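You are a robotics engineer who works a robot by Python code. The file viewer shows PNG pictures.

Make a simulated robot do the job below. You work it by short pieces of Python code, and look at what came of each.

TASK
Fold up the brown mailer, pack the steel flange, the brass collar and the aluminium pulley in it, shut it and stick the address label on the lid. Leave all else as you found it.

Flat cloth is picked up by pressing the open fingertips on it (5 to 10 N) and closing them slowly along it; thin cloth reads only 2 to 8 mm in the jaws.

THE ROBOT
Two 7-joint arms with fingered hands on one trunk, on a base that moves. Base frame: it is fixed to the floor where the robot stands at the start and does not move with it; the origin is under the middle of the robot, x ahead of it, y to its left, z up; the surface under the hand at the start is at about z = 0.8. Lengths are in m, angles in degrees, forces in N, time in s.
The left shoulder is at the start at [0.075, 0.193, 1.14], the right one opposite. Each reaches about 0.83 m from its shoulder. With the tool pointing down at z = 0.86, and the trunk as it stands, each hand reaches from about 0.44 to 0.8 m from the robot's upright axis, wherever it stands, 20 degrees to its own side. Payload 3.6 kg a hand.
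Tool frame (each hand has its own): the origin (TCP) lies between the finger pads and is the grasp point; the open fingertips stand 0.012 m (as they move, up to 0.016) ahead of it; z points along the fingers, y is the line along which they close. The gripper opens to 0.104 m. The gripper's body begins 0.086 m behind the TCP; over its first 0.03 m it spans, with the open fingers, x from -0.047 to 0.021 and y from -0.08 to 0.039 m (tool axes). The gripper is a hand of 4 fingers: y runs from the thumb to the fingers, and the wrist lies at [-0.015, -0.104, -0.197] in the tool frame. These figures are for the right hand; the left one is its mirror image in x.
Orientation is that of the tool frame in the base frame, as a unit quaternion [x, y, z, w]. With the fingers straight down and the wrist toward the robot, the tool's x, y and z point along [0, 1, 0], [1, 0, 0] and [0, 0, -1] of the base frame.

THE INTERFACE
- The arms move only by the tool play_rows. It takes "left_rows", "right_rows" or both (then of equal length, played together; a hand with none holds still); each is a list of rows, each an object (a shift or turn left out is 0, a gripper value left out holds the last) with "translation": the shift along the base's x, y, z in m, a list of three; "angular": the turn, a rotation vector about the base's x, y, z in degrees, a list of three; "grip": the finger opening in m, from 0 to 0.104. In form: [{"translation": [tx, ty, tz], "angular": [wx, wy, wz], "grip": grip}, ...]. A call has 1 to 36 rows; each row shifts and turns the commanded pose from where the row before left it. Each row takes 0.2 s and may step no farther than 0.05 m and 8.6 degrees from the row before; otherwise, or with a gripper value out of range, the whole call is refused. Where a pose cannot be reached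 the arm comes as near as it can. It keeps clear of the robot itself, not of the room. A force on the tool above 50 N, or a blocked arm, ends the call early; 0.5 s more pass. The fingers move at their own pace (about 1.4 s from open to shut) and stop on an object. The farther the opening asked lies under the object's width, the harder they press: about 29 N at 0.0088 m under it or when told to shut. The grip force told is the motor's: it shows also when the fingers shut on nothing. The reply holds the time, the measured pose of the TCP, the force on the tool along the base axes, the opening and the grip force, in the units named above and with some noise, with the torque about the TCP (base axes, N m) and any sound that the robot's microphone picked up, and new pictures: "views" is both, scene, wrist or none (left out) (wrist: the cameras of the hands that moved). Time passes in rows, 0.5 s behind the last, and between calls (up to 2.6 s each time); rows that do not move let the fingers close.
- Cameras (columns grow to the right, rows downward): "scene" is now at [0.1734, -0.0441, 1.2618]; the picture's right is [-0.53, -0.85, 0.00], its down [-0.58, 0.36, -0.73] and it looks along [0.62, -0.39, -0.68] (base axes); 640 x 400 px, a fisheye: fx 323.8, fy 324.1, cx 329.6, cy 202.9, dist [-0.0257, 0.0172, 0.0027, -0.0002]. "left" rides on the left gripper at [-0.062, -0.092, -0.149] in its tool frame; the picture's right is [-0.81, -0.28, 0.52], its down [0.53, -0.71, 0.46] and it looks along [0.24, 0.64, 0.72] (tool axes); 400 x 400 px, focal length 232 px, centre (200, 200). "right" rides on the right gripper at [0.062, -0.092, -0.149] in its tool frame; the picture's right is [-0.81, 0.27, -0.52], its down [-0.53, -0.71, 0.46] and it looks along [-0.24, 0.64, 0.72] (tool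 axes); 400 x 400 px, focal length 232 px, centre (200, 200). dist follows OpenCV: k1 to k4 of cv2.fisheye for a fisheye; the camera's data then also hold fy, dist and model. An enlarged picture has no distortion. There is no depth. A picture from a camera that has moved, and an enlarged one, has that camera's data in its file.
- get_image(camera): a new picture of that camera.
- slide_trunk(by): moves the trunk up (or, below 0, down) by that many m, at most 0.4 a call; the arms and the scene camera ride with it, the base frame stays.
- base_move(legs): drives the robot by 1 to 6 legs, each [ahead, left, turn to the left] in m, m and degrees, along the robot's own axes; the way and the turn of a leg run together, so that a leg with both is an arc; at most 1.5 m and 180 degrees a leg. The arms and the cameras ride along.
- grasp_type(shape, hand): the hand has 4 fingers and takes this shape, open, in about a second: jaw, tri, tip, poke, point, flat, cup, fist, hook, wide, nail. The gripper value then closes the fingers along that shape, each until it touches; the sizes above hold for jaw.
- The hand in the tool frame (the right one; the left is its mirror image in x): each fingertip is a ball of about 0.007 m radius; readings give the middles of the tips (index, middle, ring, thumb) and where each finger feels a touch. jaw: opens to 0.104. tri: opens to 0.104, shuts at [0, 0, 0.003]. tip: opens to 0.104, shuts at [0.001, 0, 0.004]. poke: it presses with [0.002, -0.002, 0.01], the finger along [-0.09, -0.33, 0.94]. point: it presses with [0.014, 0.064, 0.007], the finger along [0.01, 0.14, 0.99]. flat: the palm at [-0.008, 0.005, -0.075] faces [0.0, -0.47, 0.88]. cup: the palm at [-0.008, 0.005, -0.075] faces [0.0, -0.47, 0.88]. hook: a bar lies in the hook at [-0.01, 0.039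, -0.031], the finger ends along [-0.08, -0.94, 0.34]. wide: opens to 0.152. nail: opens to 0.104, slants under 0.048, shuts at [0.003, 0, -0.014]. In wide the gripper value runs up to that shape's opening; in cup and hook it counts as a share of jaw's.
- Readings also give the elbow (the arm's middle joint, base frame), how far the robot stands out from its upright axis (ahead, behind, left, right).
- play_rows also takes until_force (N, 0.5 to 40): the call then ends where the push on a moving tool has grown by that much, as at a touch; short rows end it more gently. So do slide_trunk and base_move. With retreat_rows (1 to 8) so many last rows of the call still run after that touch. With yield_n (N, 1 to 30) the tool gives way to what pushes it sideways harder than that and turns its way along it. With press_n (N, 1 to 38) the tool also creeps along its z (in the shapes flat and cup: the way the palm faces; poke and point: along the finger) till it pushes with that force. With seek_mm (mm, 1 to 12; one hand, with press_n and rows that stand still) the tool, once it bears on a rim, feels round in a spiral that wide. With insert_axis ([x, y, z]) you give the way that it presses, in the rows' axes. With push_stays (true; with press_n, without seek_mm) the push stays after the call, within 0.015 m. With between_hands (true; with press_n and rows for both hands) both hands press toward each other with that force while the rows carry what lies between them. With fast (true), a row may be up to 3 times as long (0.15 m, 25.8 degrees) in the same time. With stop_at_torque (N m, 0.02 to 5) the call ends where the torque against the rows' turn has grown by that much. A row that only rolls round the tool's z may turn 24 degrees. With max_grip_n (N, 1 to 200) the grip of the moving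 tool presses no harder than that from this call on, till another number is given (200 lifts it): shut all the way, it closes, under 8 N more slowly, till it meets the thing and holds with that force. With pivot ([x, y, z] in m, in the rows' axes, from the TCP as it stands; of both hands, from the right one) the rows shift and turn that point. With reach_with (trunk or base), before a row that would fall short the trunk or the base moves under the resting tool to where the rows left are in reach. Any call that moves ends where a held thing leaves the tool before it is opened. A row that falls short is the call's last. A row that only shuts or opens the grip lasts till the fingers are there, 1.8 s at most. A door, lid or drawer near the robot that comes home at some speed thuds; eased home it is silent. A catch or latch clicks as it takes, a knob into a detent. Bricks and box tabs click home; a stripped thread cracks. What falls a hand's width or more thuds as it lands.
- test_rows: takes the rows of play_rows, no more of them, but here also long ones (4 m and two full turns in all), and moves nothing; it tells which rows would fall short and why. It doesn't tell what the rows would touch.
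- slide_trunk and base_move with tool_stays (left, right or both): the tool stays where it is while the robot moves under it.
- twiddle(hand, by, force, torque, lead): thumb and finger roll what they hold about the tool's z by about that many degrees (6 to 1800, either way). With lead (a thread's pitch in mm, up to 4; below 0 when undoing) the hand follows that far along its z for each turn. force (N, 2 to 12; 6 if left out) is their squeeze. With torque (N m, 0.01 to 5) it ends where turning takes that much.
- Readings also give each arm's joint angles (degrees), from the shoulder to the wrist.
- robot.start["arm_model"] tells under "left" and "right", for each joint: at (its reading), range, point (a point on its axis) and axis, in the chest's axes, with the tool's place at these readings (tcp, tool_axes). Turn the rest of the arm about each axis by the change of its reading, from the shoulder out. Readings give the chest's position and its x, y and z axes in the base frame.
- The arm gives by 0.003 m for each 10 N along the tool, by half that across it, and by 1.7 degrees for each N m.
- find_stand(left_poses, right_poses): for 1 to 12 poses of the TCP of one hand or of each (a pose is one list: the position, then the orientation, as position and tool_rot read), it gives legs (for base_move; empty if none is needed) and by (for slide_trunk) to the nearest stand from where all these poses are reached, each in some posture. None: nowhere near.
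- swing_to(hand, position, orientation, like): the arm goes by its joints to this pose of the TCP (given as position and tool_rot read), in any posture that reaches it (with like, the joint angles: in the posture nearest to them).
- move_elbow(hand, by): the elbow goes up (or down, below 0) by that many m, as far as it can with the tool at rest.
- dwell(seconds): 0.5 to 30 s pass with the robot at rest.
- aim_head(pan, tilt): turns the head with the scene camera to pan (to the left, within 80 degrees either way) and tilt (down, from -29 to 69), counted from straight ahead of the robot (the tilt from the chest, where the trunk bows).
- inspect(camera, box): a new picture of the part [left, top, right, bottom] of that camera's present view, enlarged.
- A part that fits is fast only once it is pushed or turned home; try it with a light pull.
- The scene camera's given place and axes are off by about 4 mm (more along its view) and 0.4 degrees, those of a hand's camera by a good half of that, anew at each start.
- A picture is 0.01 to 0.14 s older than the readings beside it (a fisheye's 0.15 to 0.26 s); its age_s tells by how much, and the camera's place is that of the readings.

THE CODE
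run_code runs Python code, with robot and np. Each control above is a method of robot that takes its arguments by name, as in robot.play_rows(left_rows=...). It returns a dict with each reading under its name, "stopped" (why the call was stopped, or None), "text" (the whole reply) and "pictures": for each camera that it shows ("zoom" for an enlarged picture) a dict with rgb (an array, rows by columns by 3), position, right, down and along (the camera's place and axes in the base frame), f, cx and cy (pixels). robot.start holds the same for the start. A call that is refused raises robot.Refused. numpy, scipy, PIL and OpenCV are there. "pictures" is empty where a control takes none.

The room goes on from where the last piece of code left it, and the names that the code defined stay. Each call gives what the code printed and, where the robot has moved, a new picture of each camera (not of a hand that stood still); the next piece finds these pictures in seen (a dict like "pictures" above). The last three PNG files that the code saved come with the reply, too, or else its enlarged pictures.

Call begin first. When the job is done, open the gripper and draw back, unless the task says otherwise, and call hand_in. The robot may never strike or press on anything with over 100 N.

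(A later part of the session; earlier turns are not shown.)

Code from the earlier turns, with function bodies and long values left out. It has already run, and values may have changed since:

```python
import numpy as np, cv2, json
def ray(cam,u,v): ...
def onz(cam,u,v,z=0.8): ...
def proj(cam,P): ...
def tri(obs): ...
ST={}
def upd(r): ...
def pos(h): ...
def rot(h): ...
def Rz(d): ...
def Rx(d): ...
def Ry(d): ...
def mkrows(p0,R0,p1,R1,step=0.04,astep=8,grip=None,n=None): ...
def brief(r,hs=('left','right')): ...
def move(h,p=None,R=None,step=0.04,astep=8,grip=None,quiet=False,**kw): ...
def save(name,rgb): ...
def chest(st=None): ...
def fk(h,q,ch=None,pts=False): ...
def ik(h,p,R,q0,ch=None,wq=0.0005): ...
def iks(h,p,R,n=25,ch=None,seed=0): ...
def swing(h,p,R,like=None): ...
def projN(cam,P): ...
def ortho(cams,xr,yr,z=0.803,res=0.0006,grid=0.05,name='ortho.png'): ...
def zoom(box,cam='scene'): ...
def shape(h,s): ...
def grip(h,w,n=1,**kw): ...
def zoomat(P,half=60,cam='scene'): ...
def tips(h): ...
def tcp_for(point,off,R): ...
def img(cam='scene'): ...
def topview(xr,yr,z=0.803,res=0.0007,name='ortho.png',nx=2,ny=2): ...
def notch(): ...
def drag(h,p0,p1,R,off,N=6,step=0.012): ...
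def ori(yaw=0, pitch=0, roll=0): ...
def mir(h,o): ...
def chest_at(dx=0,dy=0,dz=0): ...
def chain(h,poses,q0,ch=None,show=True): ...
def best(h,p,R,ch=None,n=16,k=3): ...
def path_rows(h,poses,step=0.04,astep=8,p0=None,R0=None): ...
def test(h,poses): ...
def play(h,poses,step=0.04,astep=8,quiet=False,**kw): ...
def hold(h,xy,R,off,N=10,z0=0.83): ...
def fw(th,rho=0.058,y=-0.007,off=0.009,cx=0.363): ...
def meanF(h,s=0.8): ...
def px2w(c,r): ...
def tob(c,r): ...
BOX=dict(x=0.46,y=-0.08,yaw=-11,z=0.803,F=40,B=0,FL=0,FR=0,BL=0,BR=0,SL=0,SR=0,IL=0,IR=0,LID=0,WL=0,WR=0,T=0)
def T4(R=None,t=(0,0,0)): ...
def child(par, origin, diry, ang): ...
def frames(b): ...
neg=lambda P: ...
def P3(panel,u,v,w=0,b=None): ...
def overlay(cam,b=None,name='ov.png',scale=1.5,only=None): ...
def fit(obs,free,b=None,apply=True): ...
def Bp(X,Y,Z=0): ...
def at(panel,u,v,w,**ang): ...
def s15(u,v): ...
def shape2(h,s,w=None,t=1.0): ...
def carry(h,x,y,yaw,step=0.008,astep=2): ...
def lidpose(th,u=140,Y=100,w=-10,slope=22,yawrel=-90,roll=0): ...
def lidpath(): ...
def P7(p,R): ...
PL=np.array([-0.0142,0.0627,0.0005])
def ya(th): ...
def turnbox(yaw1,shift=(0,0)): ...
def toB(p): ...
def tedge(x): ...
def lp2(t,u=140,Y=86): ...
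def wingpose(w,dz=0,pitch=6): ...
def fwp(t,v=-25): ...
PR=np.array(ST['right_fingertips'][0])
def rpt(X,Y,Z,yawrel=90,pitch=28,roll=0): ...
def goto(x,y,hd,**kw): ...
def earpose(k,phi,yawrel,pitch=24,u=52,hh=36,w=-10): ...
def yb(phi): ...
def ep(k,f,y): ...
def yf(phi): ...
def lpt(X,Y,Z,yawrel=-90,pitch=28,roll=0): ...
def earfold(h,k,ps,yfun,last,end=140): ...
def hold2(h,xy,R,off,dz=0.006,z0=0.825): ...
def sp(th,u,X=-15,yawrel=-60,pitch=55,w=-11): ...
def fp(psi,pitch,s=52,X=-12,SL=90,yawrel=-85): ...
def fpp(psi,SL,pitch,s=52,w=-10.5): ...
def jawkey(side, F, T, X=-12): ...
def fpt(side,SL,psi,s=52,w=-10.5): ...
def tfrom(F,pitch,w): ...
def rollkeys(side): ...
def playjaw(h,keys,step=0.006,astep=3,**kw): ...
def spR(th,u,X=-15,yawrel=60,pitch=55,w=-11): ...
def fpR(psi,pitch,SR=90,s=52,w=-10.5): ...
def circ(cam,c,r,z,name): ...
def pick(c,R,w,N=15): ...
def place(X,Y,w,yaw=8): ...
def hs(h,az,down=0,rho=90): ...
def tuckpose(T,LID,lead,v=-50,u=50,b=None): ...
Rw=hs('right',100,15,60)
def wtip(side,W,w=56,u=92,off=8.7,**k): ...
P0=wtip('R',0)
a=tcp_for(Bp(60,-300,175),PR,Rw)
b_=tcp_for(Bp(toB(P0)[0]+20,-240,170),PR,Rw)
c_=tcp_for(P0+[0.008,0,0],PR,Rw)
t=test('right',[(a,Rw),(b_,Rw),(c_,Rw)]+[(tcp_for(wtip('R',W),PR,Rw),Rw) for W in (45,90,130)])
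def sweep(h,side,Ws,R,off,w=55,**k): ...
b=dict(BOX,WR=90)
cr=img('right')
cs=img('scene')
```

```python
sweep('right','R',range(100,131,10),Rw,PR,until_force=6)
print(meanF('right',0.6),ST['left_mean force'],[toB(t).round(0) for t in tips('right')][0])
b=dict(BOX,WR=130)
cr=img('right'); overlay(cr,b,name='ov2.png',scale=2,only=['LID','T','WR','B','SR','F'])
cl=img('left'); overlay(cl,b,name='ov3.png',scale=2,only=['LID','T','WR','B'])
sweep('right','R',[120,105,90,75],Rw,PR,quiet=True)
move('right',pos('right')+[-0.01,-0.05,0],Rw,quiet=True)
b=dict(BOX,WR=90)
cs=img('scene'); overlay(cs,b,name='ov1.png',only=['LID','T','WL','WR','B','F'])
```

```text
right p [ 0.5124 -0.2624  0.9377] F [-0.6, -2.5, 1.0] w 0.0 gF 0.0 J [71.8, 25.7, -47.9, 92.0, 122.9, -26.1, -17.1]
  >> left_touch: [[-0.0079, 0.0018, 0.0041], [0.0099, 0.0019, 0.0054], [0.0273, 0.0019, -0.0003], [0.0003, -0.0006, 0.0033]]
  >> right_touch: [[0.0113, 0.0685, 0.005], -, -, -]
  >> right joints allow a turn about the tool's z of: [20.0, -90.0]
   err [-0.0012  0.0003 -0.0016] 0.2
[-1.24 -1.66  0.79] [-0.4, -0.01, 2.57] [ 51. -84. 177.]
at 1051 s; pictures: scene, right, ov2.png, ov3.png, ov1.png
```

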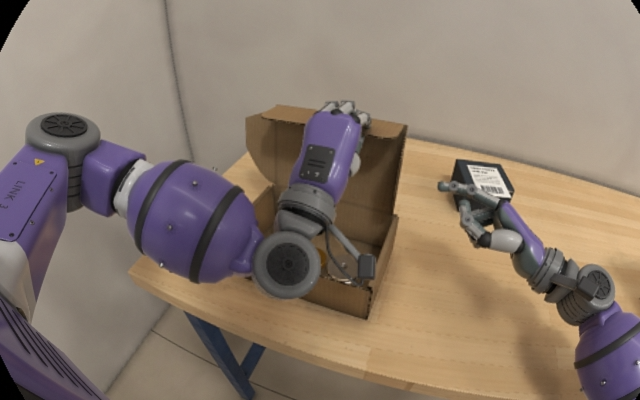

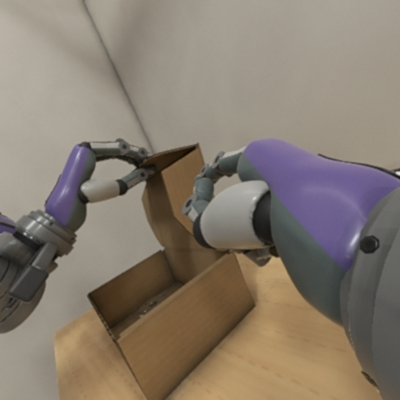

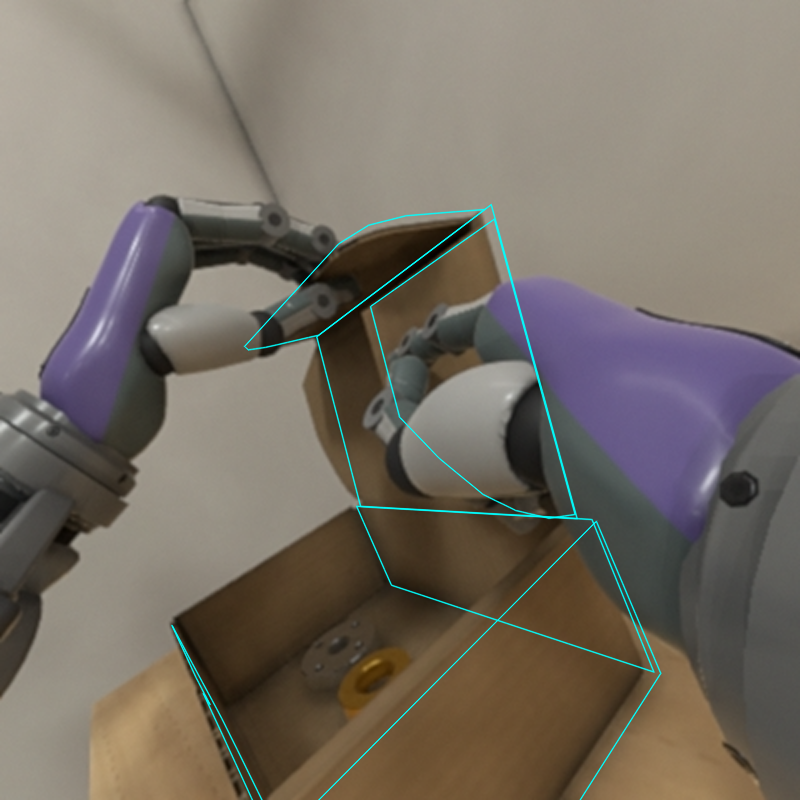

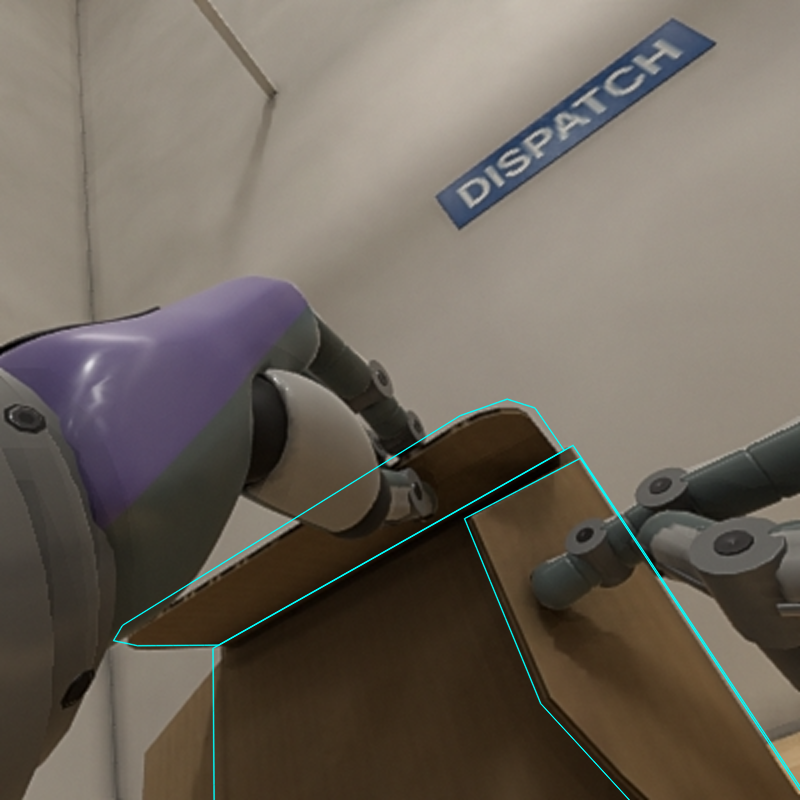

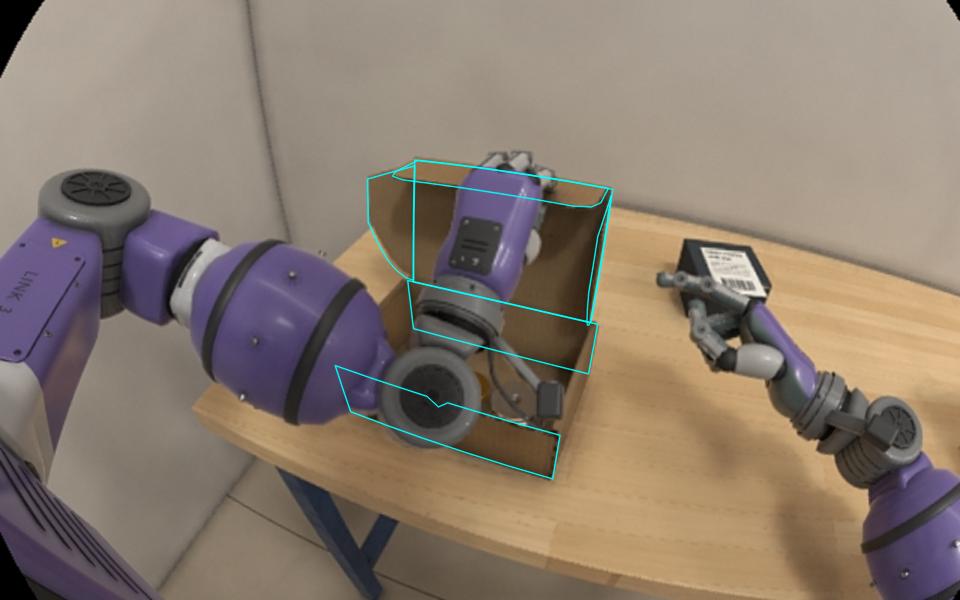

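```python
b=dict(BOX,WR=90)
z=zoom([270,110,490,330]); overlay(z,b,name='z1.png',scale=1,only=['LID','T','WR','B','F','SR']); print(z['rgb'].shape)
cl=img('left'); overlay(cl,b,name='ov3.png',scale=2,only=['LID','T','WR','B'])
cr=img('right'); overlay(cr,b,name='ov2.png',scale=2,only=['LID','T','WR','B','SR','F'])
```

```text
(640, 640, 3)
at 1051 s; pictures: z1.png, ov3.png, ov2.png
```

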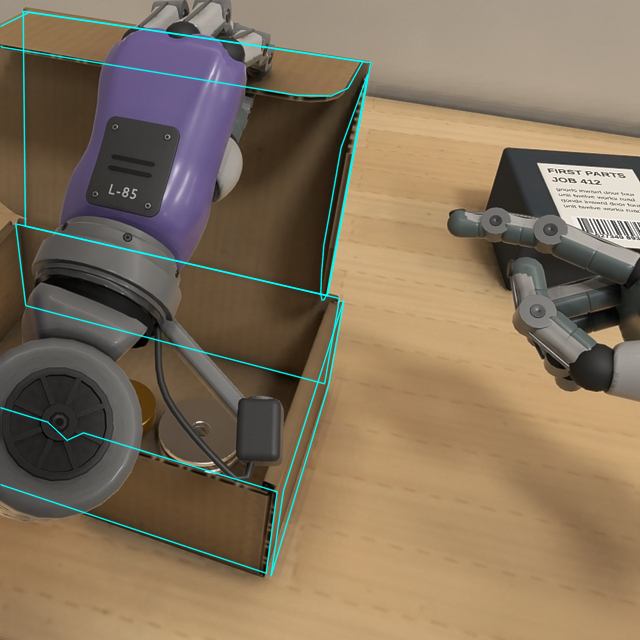

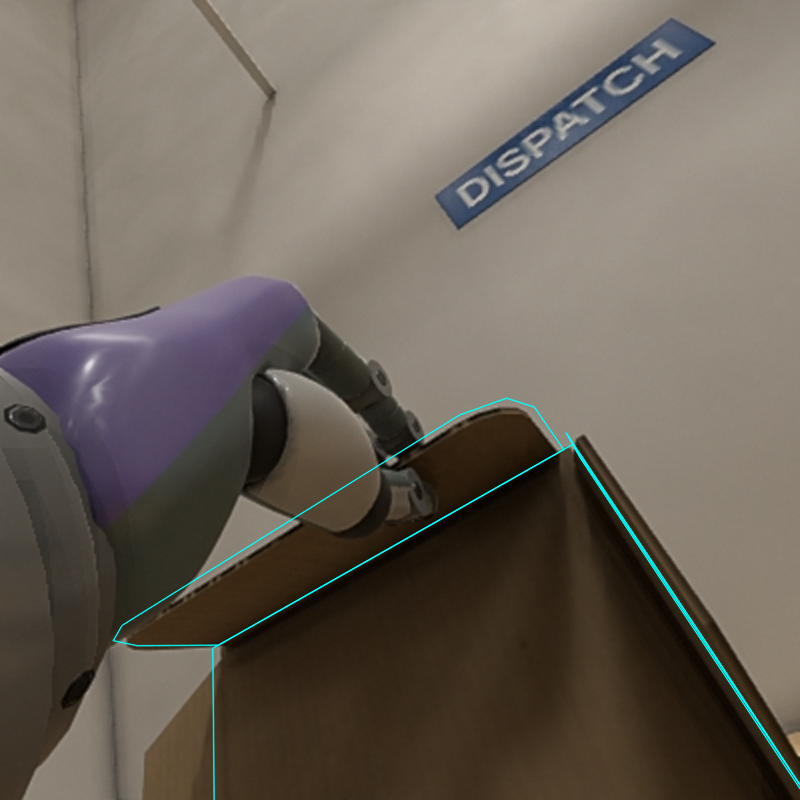

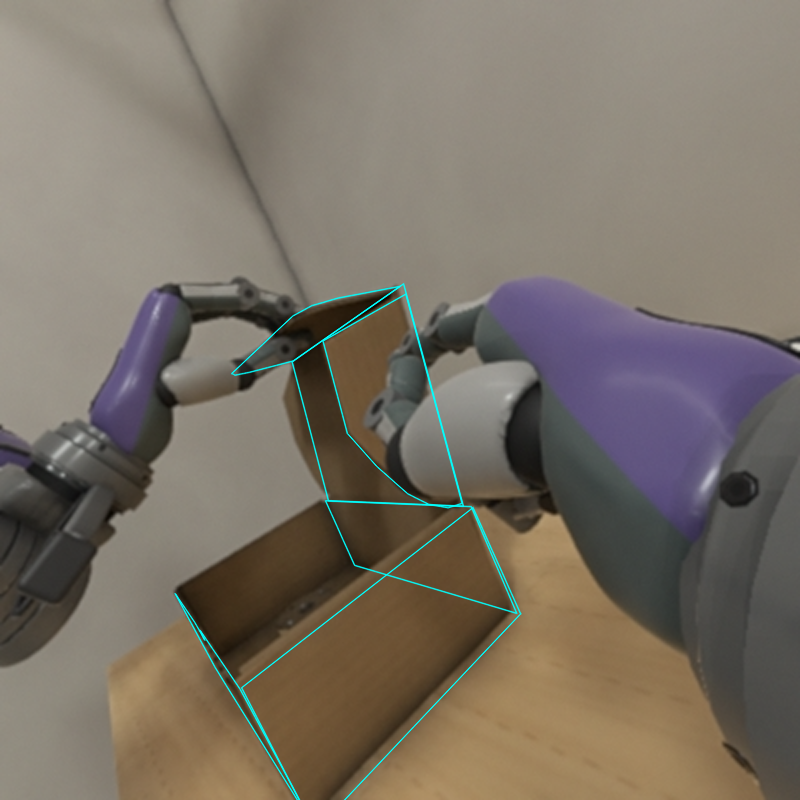

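```python
sweep('right','R',[75],Rw,PR,quiet=True)
sweep('right','R',[90,105,120,130,136],Rw,PR,until_force=5)
print(meanF('right',0.6),[toB(t).round(0) for t in tips('right')][0])
cl=img('left'); overlay(cl,dict(BOX,WR=136),name='ov4.png',scale=2,only=['LID','T','WR','B'])
sweep('right','R',[120,105,90,75],Rw,PR,quiet=True)
move('right',pos('right')+[-0.01,-0.06,0],Rw,quiet=True)
cl=img('left'); overlay(cl,dict(BOX,WR=90),name='ov3.png',scale=2,only=['LID','T','WR','B'])
```

```text
right p [ 0.5173 -0.2594  0.9398] F [-0.1, -2.3, -0.3] w 0.0958 gF 0.0 J [72.8, 25.3, -49.0, 91.2, 123.5, -25.2, -17.1]
  >> left_touch: [[-0.0067, 0.0012, 0.0035], [0.0115, 0.0024, 0.0045], [0.0277, 0.002, 0.0], [-0.0001, -0.0009, 0.0029]]
  >> right_touch: [[0.01, 0.0691, 0.0049], -, -, -]
  >> right joints allow a turn about the tool's z of: [20.0, -80.0]
   err [ 0.0006 -0.0016  0.0011] 0.4
[-0.46 -1.95 -0.11] [ 55. -82. 179.]
at 1059 s; pictures: scene, right, ov4.png, ov3.png
```

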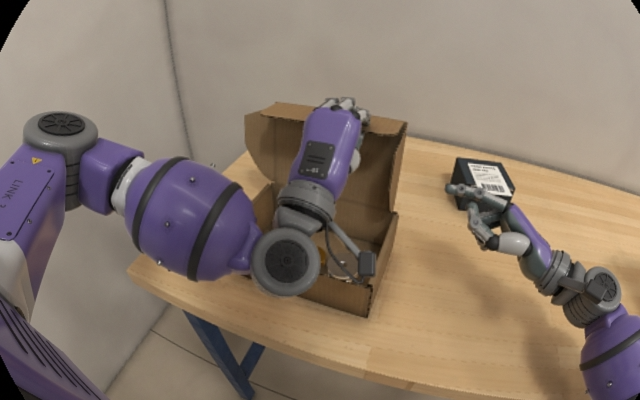

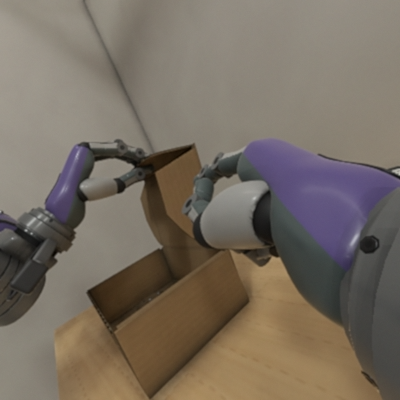

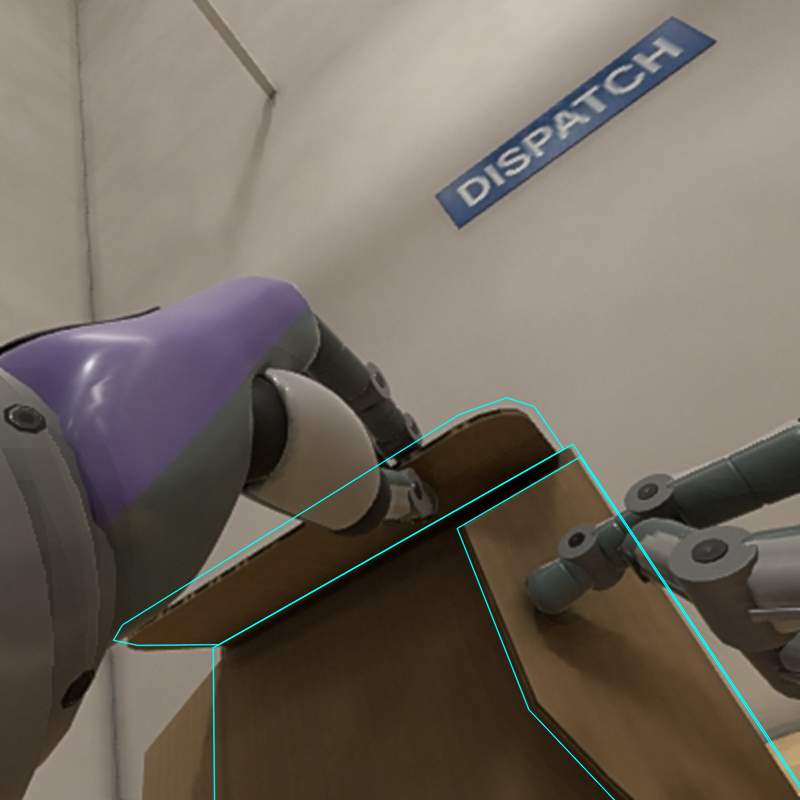

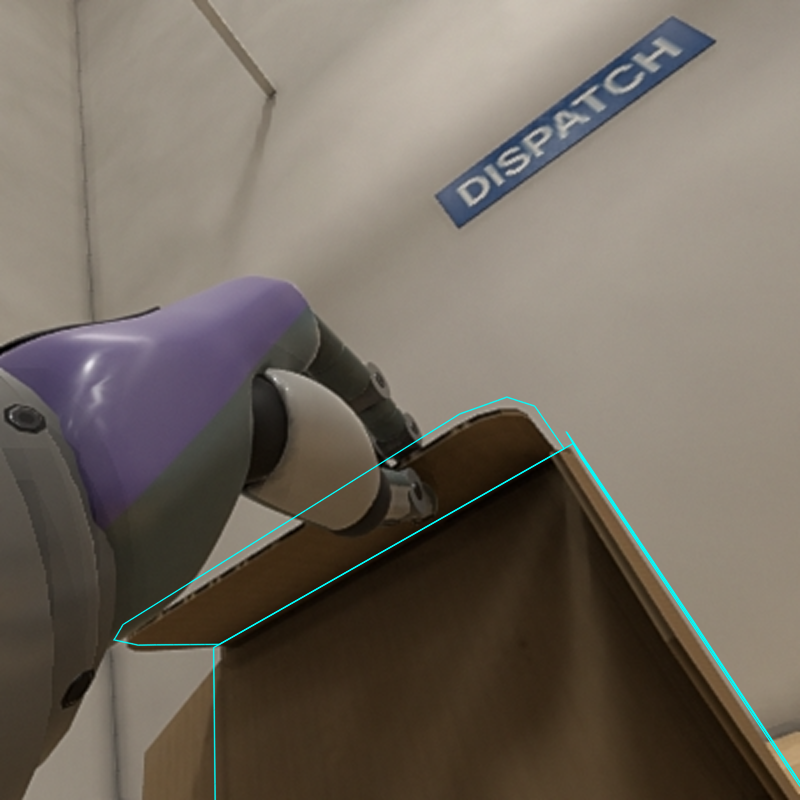

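```python
BOX['WR']=93
move('right',pos('right')+[-0.04,-0.08,0.03],Rw,quiet=True)
play('left',[tuckpose(85,-9,-3,u=49),tuckpose(74,-8,-2,u=49)],step=0.005,astep=2.5)
grip('left',0.03,2)
Rl=rot('left'); p=pos('left')-Rl.apply([0,0,0.05])
move('left',p,Rl,step=0.015,quiet=True)
t=test('left',[(np.array([0.47,-0.05,1.10]),ori(-15,45)),(np.array([0.42,0.08,1.05]),ori(-35,35))])
if 'every row' in t: play('left',[(np.array([0.47,-0.05,1.10]),ori(-15,45)),(np.array([0.42,0.08,1.05]),ori(-35,35))])
cs=img('scene'); overlay(cs,dict(BOX,T=74,LID=-8),name='ov1.png',only=['LID','T','WL','WR','B','F'])
```

```text
left p [ 0.563  -0.2064  1.0543] F [0.2, 0.1, 0.5] w 0.0001 gF 18.4 J [-43.9, 126.5, 65.5, 133.9, -15.9, -83.7, 106.8]
  >> left_touch: [[-0.0058, 0.0014, 0.0041], [0.0111, 0.0017, 0.0046], [0.0277, 0.002, -0.0002], [0.0002, -0.0022, 0.003]]
  >> left joints allow a turn about the tool's z of: [120.0, -40.0]
   err [-0.0006  0.0019 -0.0015] 0.2
left hand would fall short: row 1, 2 (row 1: joint 4 at its end (1 is at the shoulder); short by 0.164 m and 23.0 degrees; another posture of the arm reaches the last pose; with reach_with the robot looks for a place from which the rows are in reach)
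left fingertips at the last pose, as now bent (base frame): [[0.433, 0.063, 1.061], [0.442, 0.077, 1.061], [0.451, 0.092, 1.065], [0.405, 0.089, 1.036]]
at 1065 s; pictures: scene, right, left, ov1.png
```

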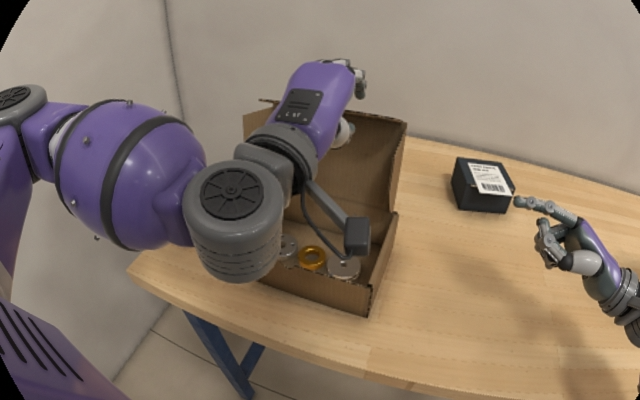

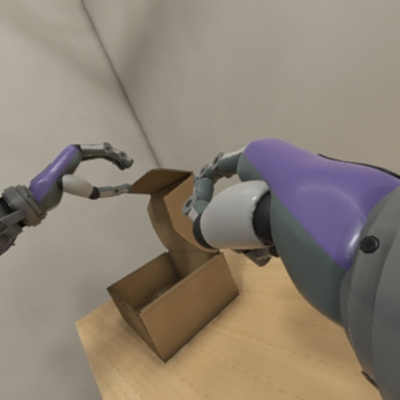

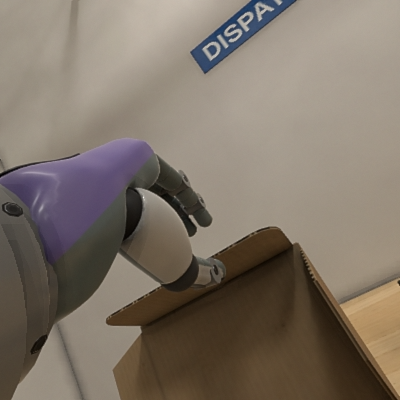

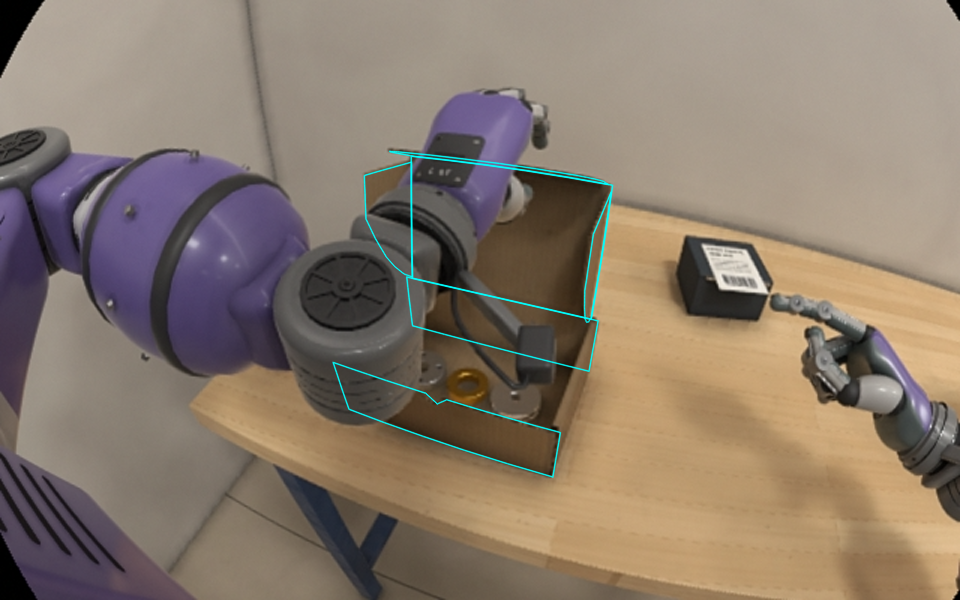

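```python
BOX.update(T=72,LID=-8)
print(pos('left'),ST['left_joint angles'])
ps=[(np.array([0.52,-0.20,1.15]),ori(0,40)),(np.array([0.55,-0.02,1.17]),ori(10,30)),(np.array([0.50,0.12,1.12]),ori(10,30))]
t=test('left',ps)
if 'every row' in t: play('left',ps,step=0.035,astep=6)
print(pos('right'),ST['right_joint angles'])
```

```text
[ 0.5195 -0.2079  1.0754] [-40.7, 123.6, 66.6, 143.7, -12.6, -89.5, 103.4]
every row is in reach
left fingertips at the last pose, as now bent (base frame): [[0.521, 0.117, 1.129], [0.518, 0.134, 1.129], [0.514, 0.151, 1.133], [0.481, 0.116, 1.107]]
left p [0.4998 0.1201 1.1212] F [0.1, 0.0, 0.2] w 0.0282 gF 0.1 J [-9.2, 86.4, 72.9, 108.2, 68.3, -58.9, 27.2]
  >> left joints allow a turn about the tool's z of: [170.0, -160.0]
   err [-0.0002  0.0001  0.0012] 0.3
[ 0.4626 -0.4518  0.9695] [56.0, 51.4, -25.5, 105.5, 141.4, -41.2, -21.5]
at 1068 s; pictures: scene, left
```

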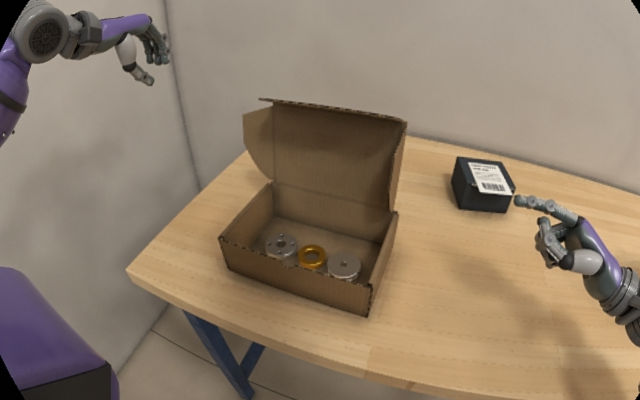

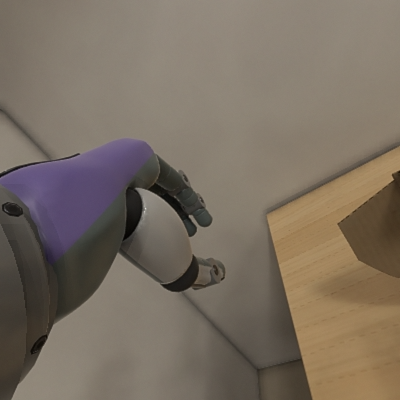

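```python
shape2('right','jaw',0.04)
print(ST['left_elbow'],ST['stands out'])
def tuckposeR(T,LID,lead,v=50,u=49,sk=20):
    bb=dict(BOX,T=T,LID=LID); p=P3('T',u,v,0,b=bb); pitch=T+LID+(bb['B']-90)+lead
    R=ori(bb['yaw'],pitch)*Ry(sk); return p-R.apply([0,0,0.003]),R
p,R=tuckposeR(72,-8,0); print(R.apply([0,0,1]))
c0,C0=chest(); bx,by,_=ST['robot x, y, heading']
Lw=hs('left',-100,15,60)
for yb in (-0.08,-0.03):
    ch=(c0+[-0.0,yb-by,0],C0); print('base y',yb)
    ps=[(p-R.apply([0,0,0.05]),R),(p,R),tuckposeR(92,-10,-4)]
    o=iks('right',*ps[1],n=12,ch=ch); chain('right',ps,o[0][1],ch)
    chain('left',[(tcp_for(wtip('L',W),PL,Lw),Lw) for W in (0,90,135)],[70,30,-35,80,128,-45,-25],ch)
```

```text
right jaw 0.0405 [[0.006, 0.0259, 0.0038], [-0.012, 0.027, 0.0045], [-0.0269, 0.0278, -0.0002], [-0.0002, -0.0276, 0.0016]]
[0.067, 0.1469, 1.0937] [0.566, 0.279, 0.581, 0.507]
[ 0.8273  0.3608 -0.4306]
base y -0.08
0 [ 55.   4. -17. 138.   1. -57.  19.] e 0.0000 0.0 mg 6 elbow [ 0.2  -0.29  0.82] wrist [ 0.31 -0.21  1.07]
1 [ 55.  -1. -16. 128.   1. -48.  13.] e 0.0000 0.0 mg 16 elbow [ 0.2  -0.26  0.81] wrist [ 0.36 -0.2   1.05]
2 [ 47.   2. -17. 123.  -1. -21.  12.] e 0.0000 0.0 mg 21 elbow [ 0.16 -0.28  0.8 ] wrist [ 0.37 -0.2   0.98]
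0 [ 68.  37. -26.  77. 135. -55. -27.] e 0.0000 0.0 mg 29 elbow [0.22 0.29 0.9 ] wrist [0.51 0.25 0.92]
1 [ 57.  39. -24.  99. 127. -43. -17.] e 0.0000 0.0 mg 37 elbow [0.18 0.3  0.88] wrist [0.45 0.2  0.93]
2 [ 61.  35. -29.  98. 123. -39. -15.] e 0.0000 0.0 mg 41 elbow [0.2  0.28 0.87] wrist [0.46 0.16 0.93]
base y -0.03
0 [ 55.  18. -12. 140.   9. -54.  27.] e 0.0000 0.0 mg 4 elbow [ 0.19 -0.32  0.83] wrist [ 0.31 -0.21  1.07]
1 [ 56.  15. -16. 130.   6. -47.  26.] e 0.0000 0.0 mg 14 elbow [ 0.2  -0.3   0.83] wrist [ 0.36 -0.2   1.05]
2 [ 47.  13. -15. 124.  -1. -20.  23.] e 0.0000 0.0 mg 20 elbow [ 0.16 -0.29  0.8 ] wrist [ 0.37 -0.2   0.98]
0 [ 68.  33. -29.  81. 131. -48. -24.] e 0.0000 0.0 mg 33 elbow [0.23 0.32 0.89] wrist [0.51 0.25 0.92]
1 [ 60.  36. -30. 101. 122. -36. -14.] e 0.0000 0.0 mg 42 elbow [0.19 0.33 0.87] wrist [0.45 0.2  0.93]
2 [ 64.  32. -36.  98. 118. -32. -12.] e 0.0000 0.0 mg 46 elbow [0.22 0.31 0.87] wrist [0.46 0.16 0.93]
at 1072 s; pictures: scene, right
```

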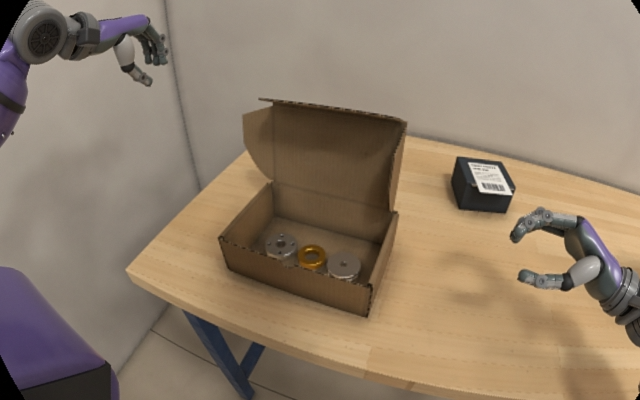

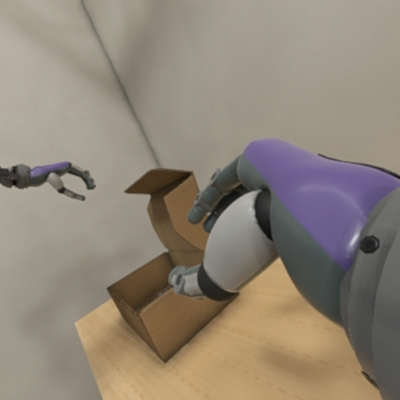

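```python
p,R=tuckposeR(72,-8,0)
pp=p-R.apply([0,0,0.04])+[0,-0.285,0.075]
t=test('right',[(pp,R)])
if 'every row' in t:
    play('right',[(pp,R)],step=0.03,astep=7)
    print(ST['right_elbow'])
    goto(-0.027,-0.07,0.0)
    upd(robot.aim_head(pan=-5,tilt=36))
    cs=img('scene'); overlay(cs,name='ov1.png',only=['LID','T','WL','WR','B','F','SL','SR'])
```

```text
every row is in reach
right fingertips at the last pose, as now bent (base frame): [[0.542, -0.403, 1.17], [0.548, -0.419, 1.168], [0.55, -0.435, 1.168], [0.517, -0.409, 1.122]]
right p [ 0.5279 -0.4093  1.1491] F [-0.6, -0.3, 0.3] w 0.0389 gF 0.0 J [81.2, 28.7, -31.8, 136.8, 3.1, -68.4, 51.2]
  >> right joints allow a turn about the tool's z of: [80.0, -60.0]
   err [-0.0013 -0.0005 -0.0003] 0.4
[0.2833, -0.6871, 0.9269]
base [-0.0316, -0.0663, 0.1] None [0.588, 0.279, 0.58, 0.403]
at 1080 s; pictures: scene, right, left, ov1.png
```

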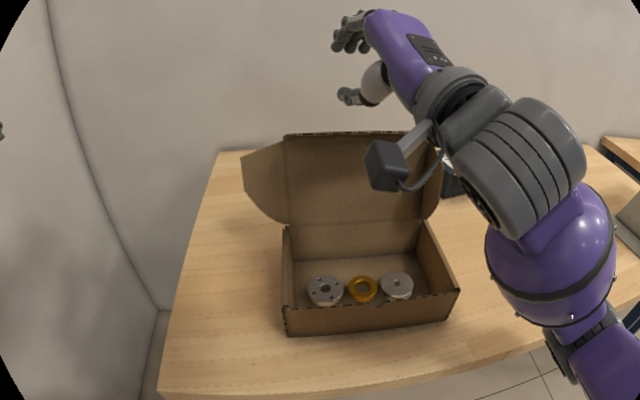

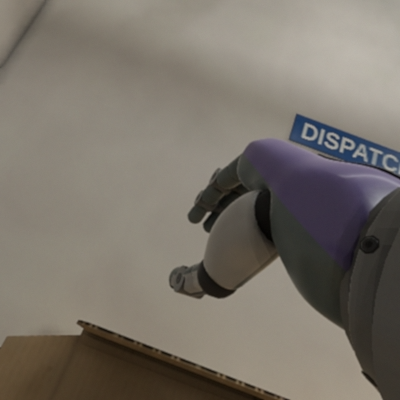

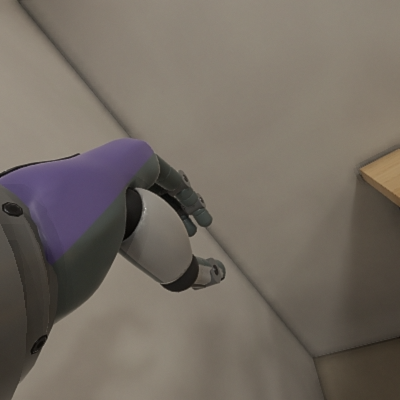

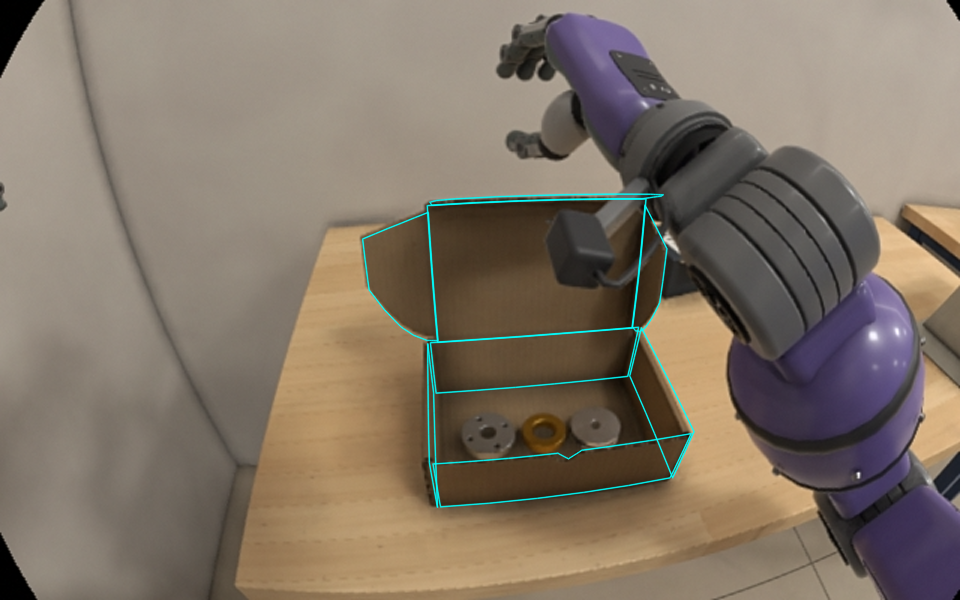

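```python
Z1=zoom([235,110,475,350]); save('z1.png',cv2.resize(np.ascontiguousarray(Z1['rgb']).astype(np.uint8),None,fx=1.5,fy=1.5,interpolation=cv2.INTER_CUBIC))
overlay(Z1,name='z2.png',only=['LID','T','WL','WR','B','F','SL','SR'])
```

```text
at 1080 s; pictures: z1.png, z2.png
```

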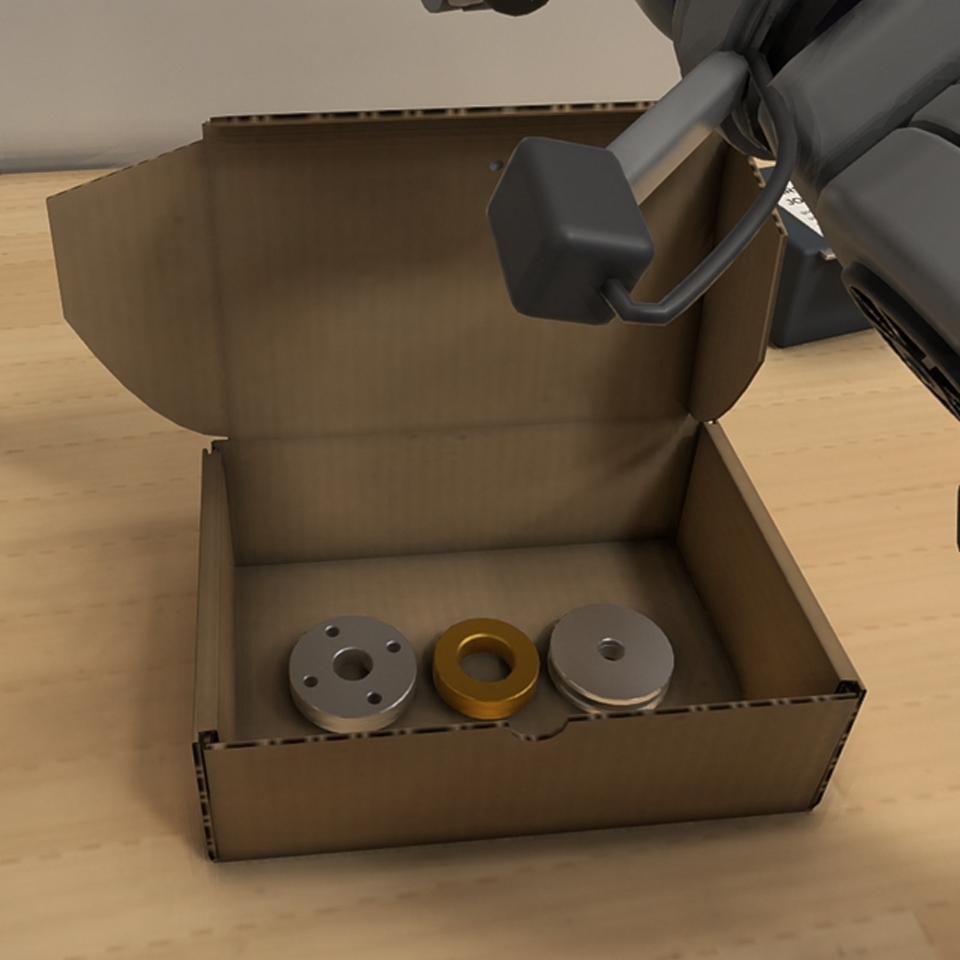

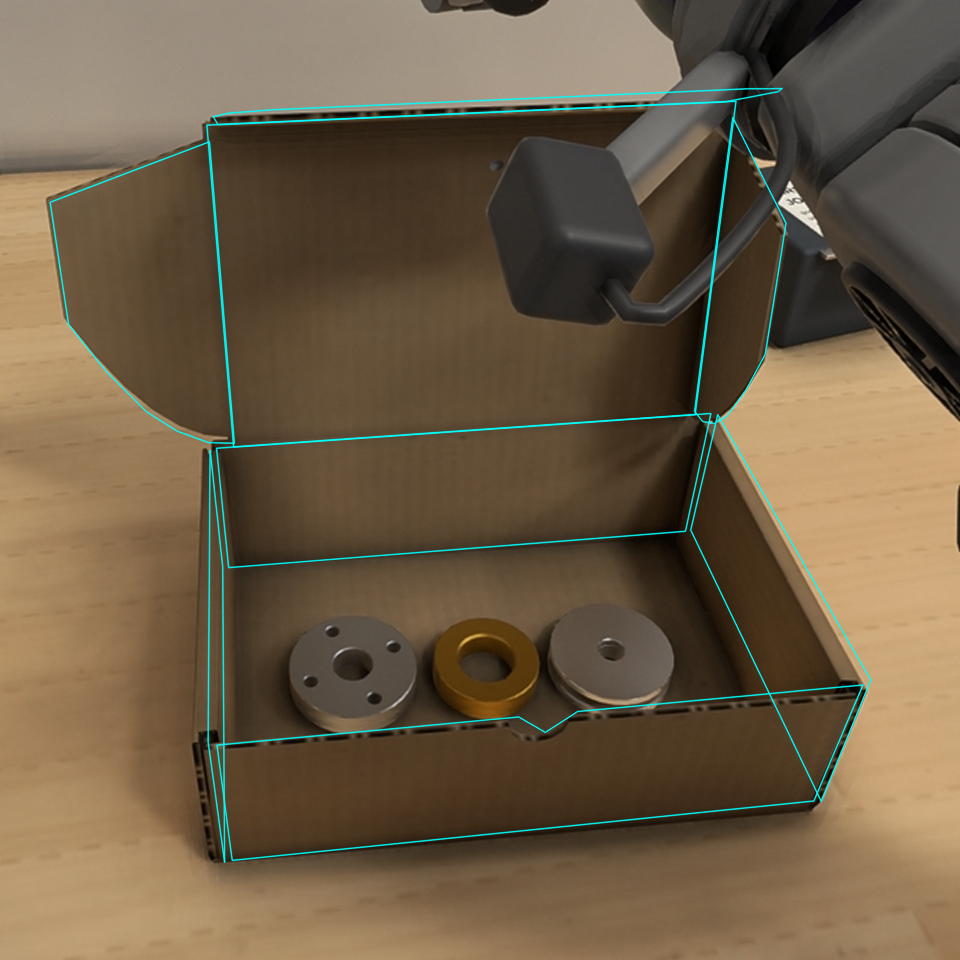

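```python
fit([(Z1,('F',77,-120.5),s15(205,747)),(Z1,('F',77,120.5),s15(857,693)),(Z1,('F',0,-120.5),s15(218,857)),(Z1,('F',0,120.5),s15(810,806)),
     (Z1,('F',66,0),s15(538,737)),(Z1,('B',78.5,120.5),s15(214,443)),(Z1,('B',78.5,-120.5),s15(705,421)),
     (Z1,('LID',154,112.5),s15(204,123)),(Z1,('WL',68.5,-123.5),s15(47,199)),(Z1,('WL',68.5,-67),s15(64,318)),(Z1,('WR',68.5,67),s15(763,360)),(Z1,('T',72,86),s15(262,117))],['x','y','yaw','LID','WL','WR','T'])
overlay(Z1,name='z2.png',only=['LID','T','WL','WR','B','F','SL','SR'])
```

```text
{'x': 0.502, 'y': -0.1566, 'yaw': 0.4808, 'LID': -7.757, 'WL': -5.2153, 'WR': 92.3582, 'T': 73.5543} res [-0.4 -1.5 -1.2 -0.6  2.   2.1 -2.3  1.4 -2.4 -0.7 -1.5  3.   2.4 -2.6 -1.1  1.3  0.3 -0.4  1.2  1.2 -0.  -0.6  3.1 -0.2]
at 1080 s; pictures: z2.png
```

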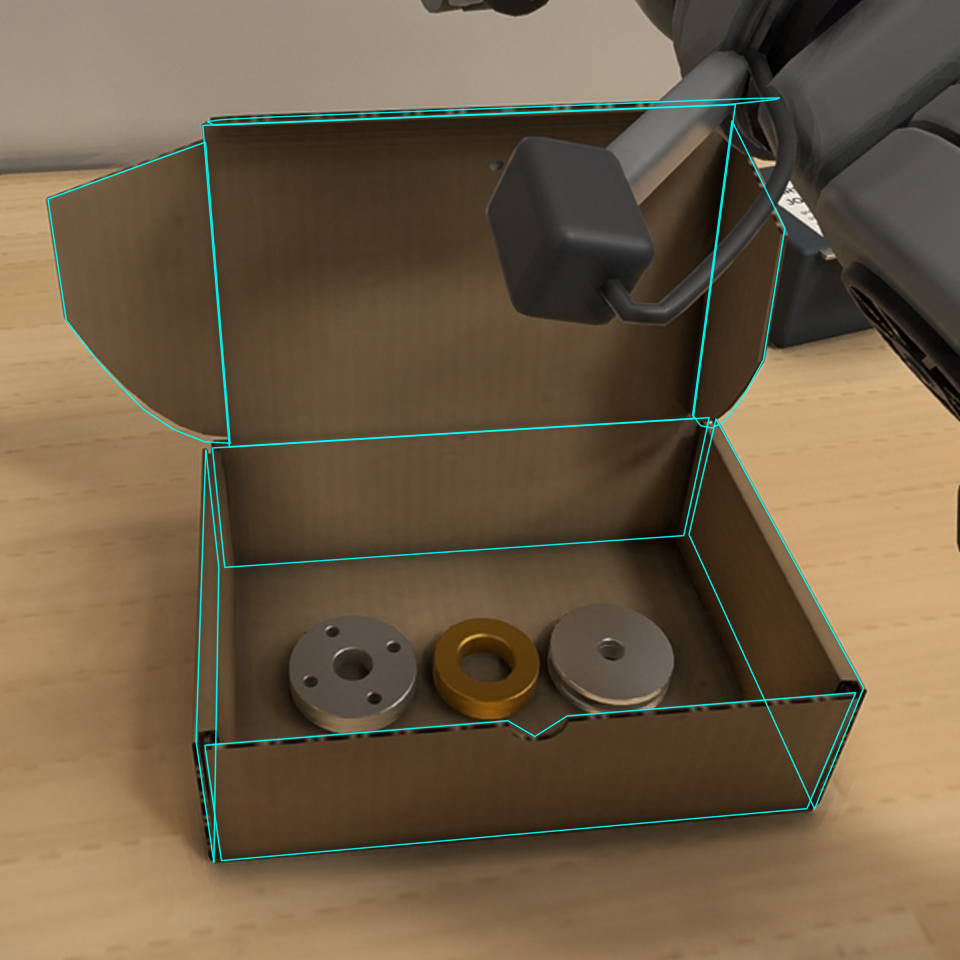

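```python
BOX['y']+=0.002
p,R=tuckposeR(BOX['T'],BOX['LID'],0,v=48,u=51)
ps=[(p-R.apply([0,0,0.045]),R),(p,R)]
t=test('right',ps)
if 'every row' in t:
    play('right',ps[:1],step=0.02,quiet=True); play('right',ps[1:],step=0.01,until_force=3)
    r=grip('right',0.0,1,max_grip_n=18); r=upd(robot.dwell(seconds=0.6)); brief(r,['right'])
    play('right',[tuckposeR(85,-9,-2,v=48,u=51),tuckposeR(96,-10,-4,v=48,u=51)],step=0.005,astep=2.5)
    BOX.update(T=96,LID=-10)
shape2('left','jaw'); shape2('left','point')
cs=img('scene'); overlay(cs,name='ov1.png',only=['LID','T','WL','WR','B','F'])
```

```text
every row is in reach
right fingertips at the last pose, as now bent (base frame): [[0.571, -0.1, 1.08], [0.577, -0.116, 1.078], [0.579, -0.132, 1.078], [0.549, -0.106, 1.03]]
right p [ 0.5589 -0.1073  1.0555] F [0.2, -1.1, -0.4] w 0.0389 gF 0.1 J [65.0, 26.8, -34.4, 129.6, -14.7, -49.8, 55.3]
  >> right joints allow a turn about the tool's z of: [110.0, -110.0]
   err [ 0.0004 -0.0002 -0.0012] 0.5
right p [ 0.5589 -0.1072  1.0559] F [0.6, 0.5, 0.8] w 0.0 gF 17.9 J [65.2, 26.9, -34.5, 129.6, -14.6, -49.7, 55.1]
  >> left_mean force: [0.01, 0.23, -0.12]
  >> right_mean force: [0.06, -0.17, 0.78]
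  >> right_touch: [[0.0066, 0.0004, 0.0037], [-0.0109, 0.0011, 0.0041], [-0.0263, 0.002, 0.0008], [0.0002, -0.0018, 0.0031]]
right p [ 0.5569 -0.1079  1.0399] F [-0.5, 0.3, 2.8] w 0.0 gF 18.1 J [50.0, 18.1, -26.7, 122.2, -43.1, -20.4, 64.1]
  >> right_touch: [[0.0071, 0.0011, 0.0044], [-0.0109, 0.0013, 0.0043], [-0.0285, 0.0018, 0.0018], [-0.0002, -0.0023, 0.0032]]
  >> right joints allow a turn about the tool's z of: [50.0, -120.0]
   err [-0.0025 -0.0008  0.0022] 0.3
left jaw 0.0973 [[-0.0058, 0.0583, 0.0032], [0.0115, 0.0589, 0.0039], [0.0275, 0.0602, -0.0002], [-0.0001, -0.0603, 0.0027]]
left point 0.0 [[-0.0131, 0.0577, 0.0032], [0.0107, -0.0072, -0.0577], [0.025, -0.0108, -0.0616], [-0.018, 0.031, -0.027]]
at 1094 s; pictures: scene, right, left, ov1.png
```

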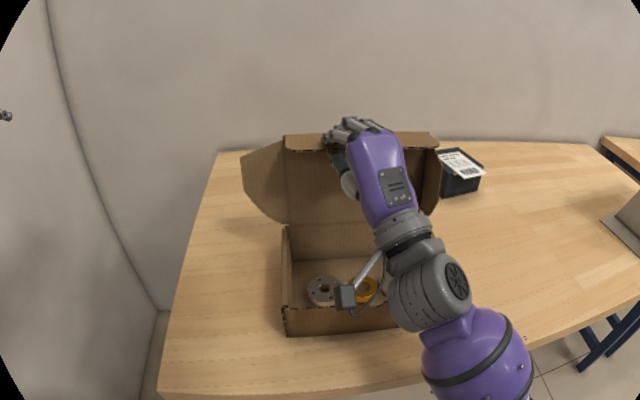

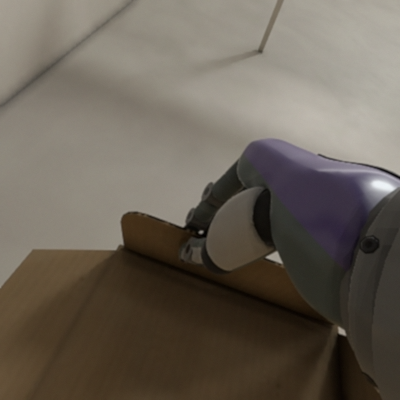

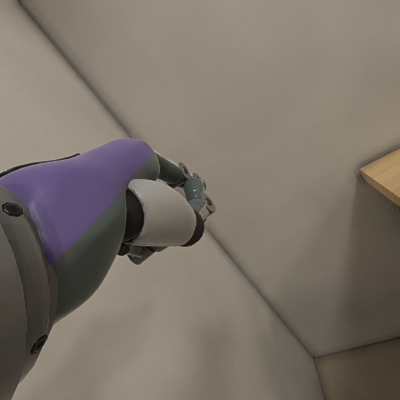

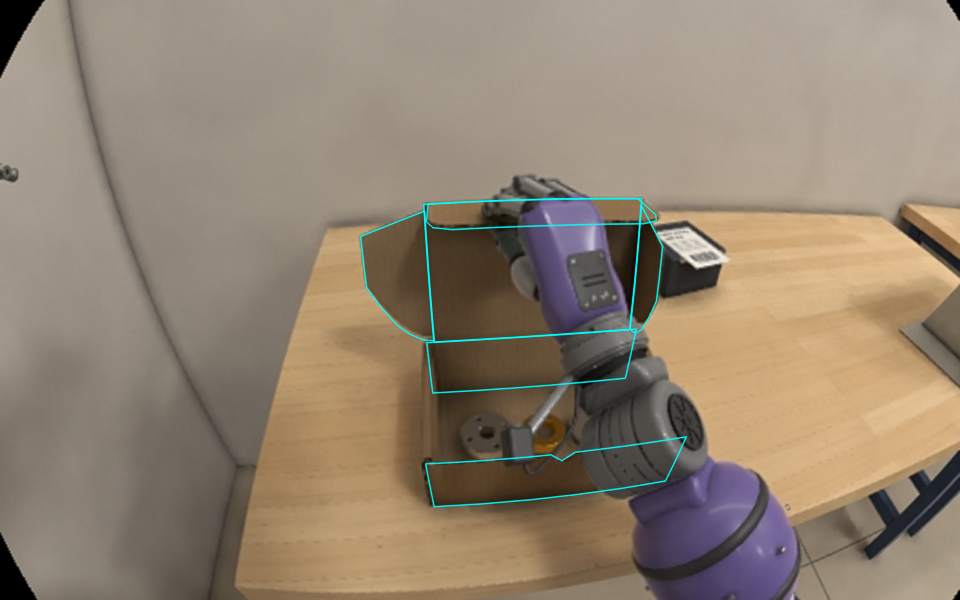

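```python
upd(robot.dwell(seconds=1)); print(ST['left_fingertips'],ST.get('left_touch'))
Lw=hs('left',-100,15,60)
P0=wtip('L',BOX['WL']); print(toB(P0).round(1))
a=tcp_for(Bp(70,330,200),PL,Lw); b_=tcp_for(Bp(toB(P0)[0]+20,240,170),PL,Lw); c_=tcp_for(P0+[0.008,0,0],PL,Lw)
t=test('left',[(a,Lw),(b_,Lw),(c_,Lw)]+[(tcp_for(wtip('L',W),PL,Lw),Lw) for W in (45,90,135)])
chain('left',[(pos('left')*(1-s)+a*s,Rotation.from_rotvec(s*(Lw*rot('left').inv()).as_rotvec())*rot('left')) for s in (0.25,0.5,0.75,1)],ST['left_joint angles'])
```

```text
[[-0.0131, 0.0577, 0.0032], [0.0107, -0.0072, -0.0577], [0.025, -0.0108, -0.0616], [-0.018, 0.031, -0.027]] [[-0.0058, 0.0014, 0.0041], [0.0111, 0.0017, 0.0046], [0.0277, 0.002, -0.0002], [0.0002, -0.0022, 0.003]]
[112.7 167.  166. ]
every row is in reach
left fingertips at the last pose, as now bent (base frame): [[0.552, -0.078, 0.977], [0.52, 0.001, 0.942], [0.526, 0.008, 0.929], [0.532, -0.043, 0.976]]
Traceback (most recent call last):
  File "code129", line 7, in <module>
    chain('left',[(pos('left')*(1-s)+a*s,Rotation.from_rotvec(s*(Lw*rot('left').inv()).as_rotvec())*rot('left')) for s in (0.25,0.5,0.75,1)],ST['left_joint angles'])
                                         ^^^^^^^^
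NameError: name 'Rotation' is not defined
at 1095 s; pictures: scene
```

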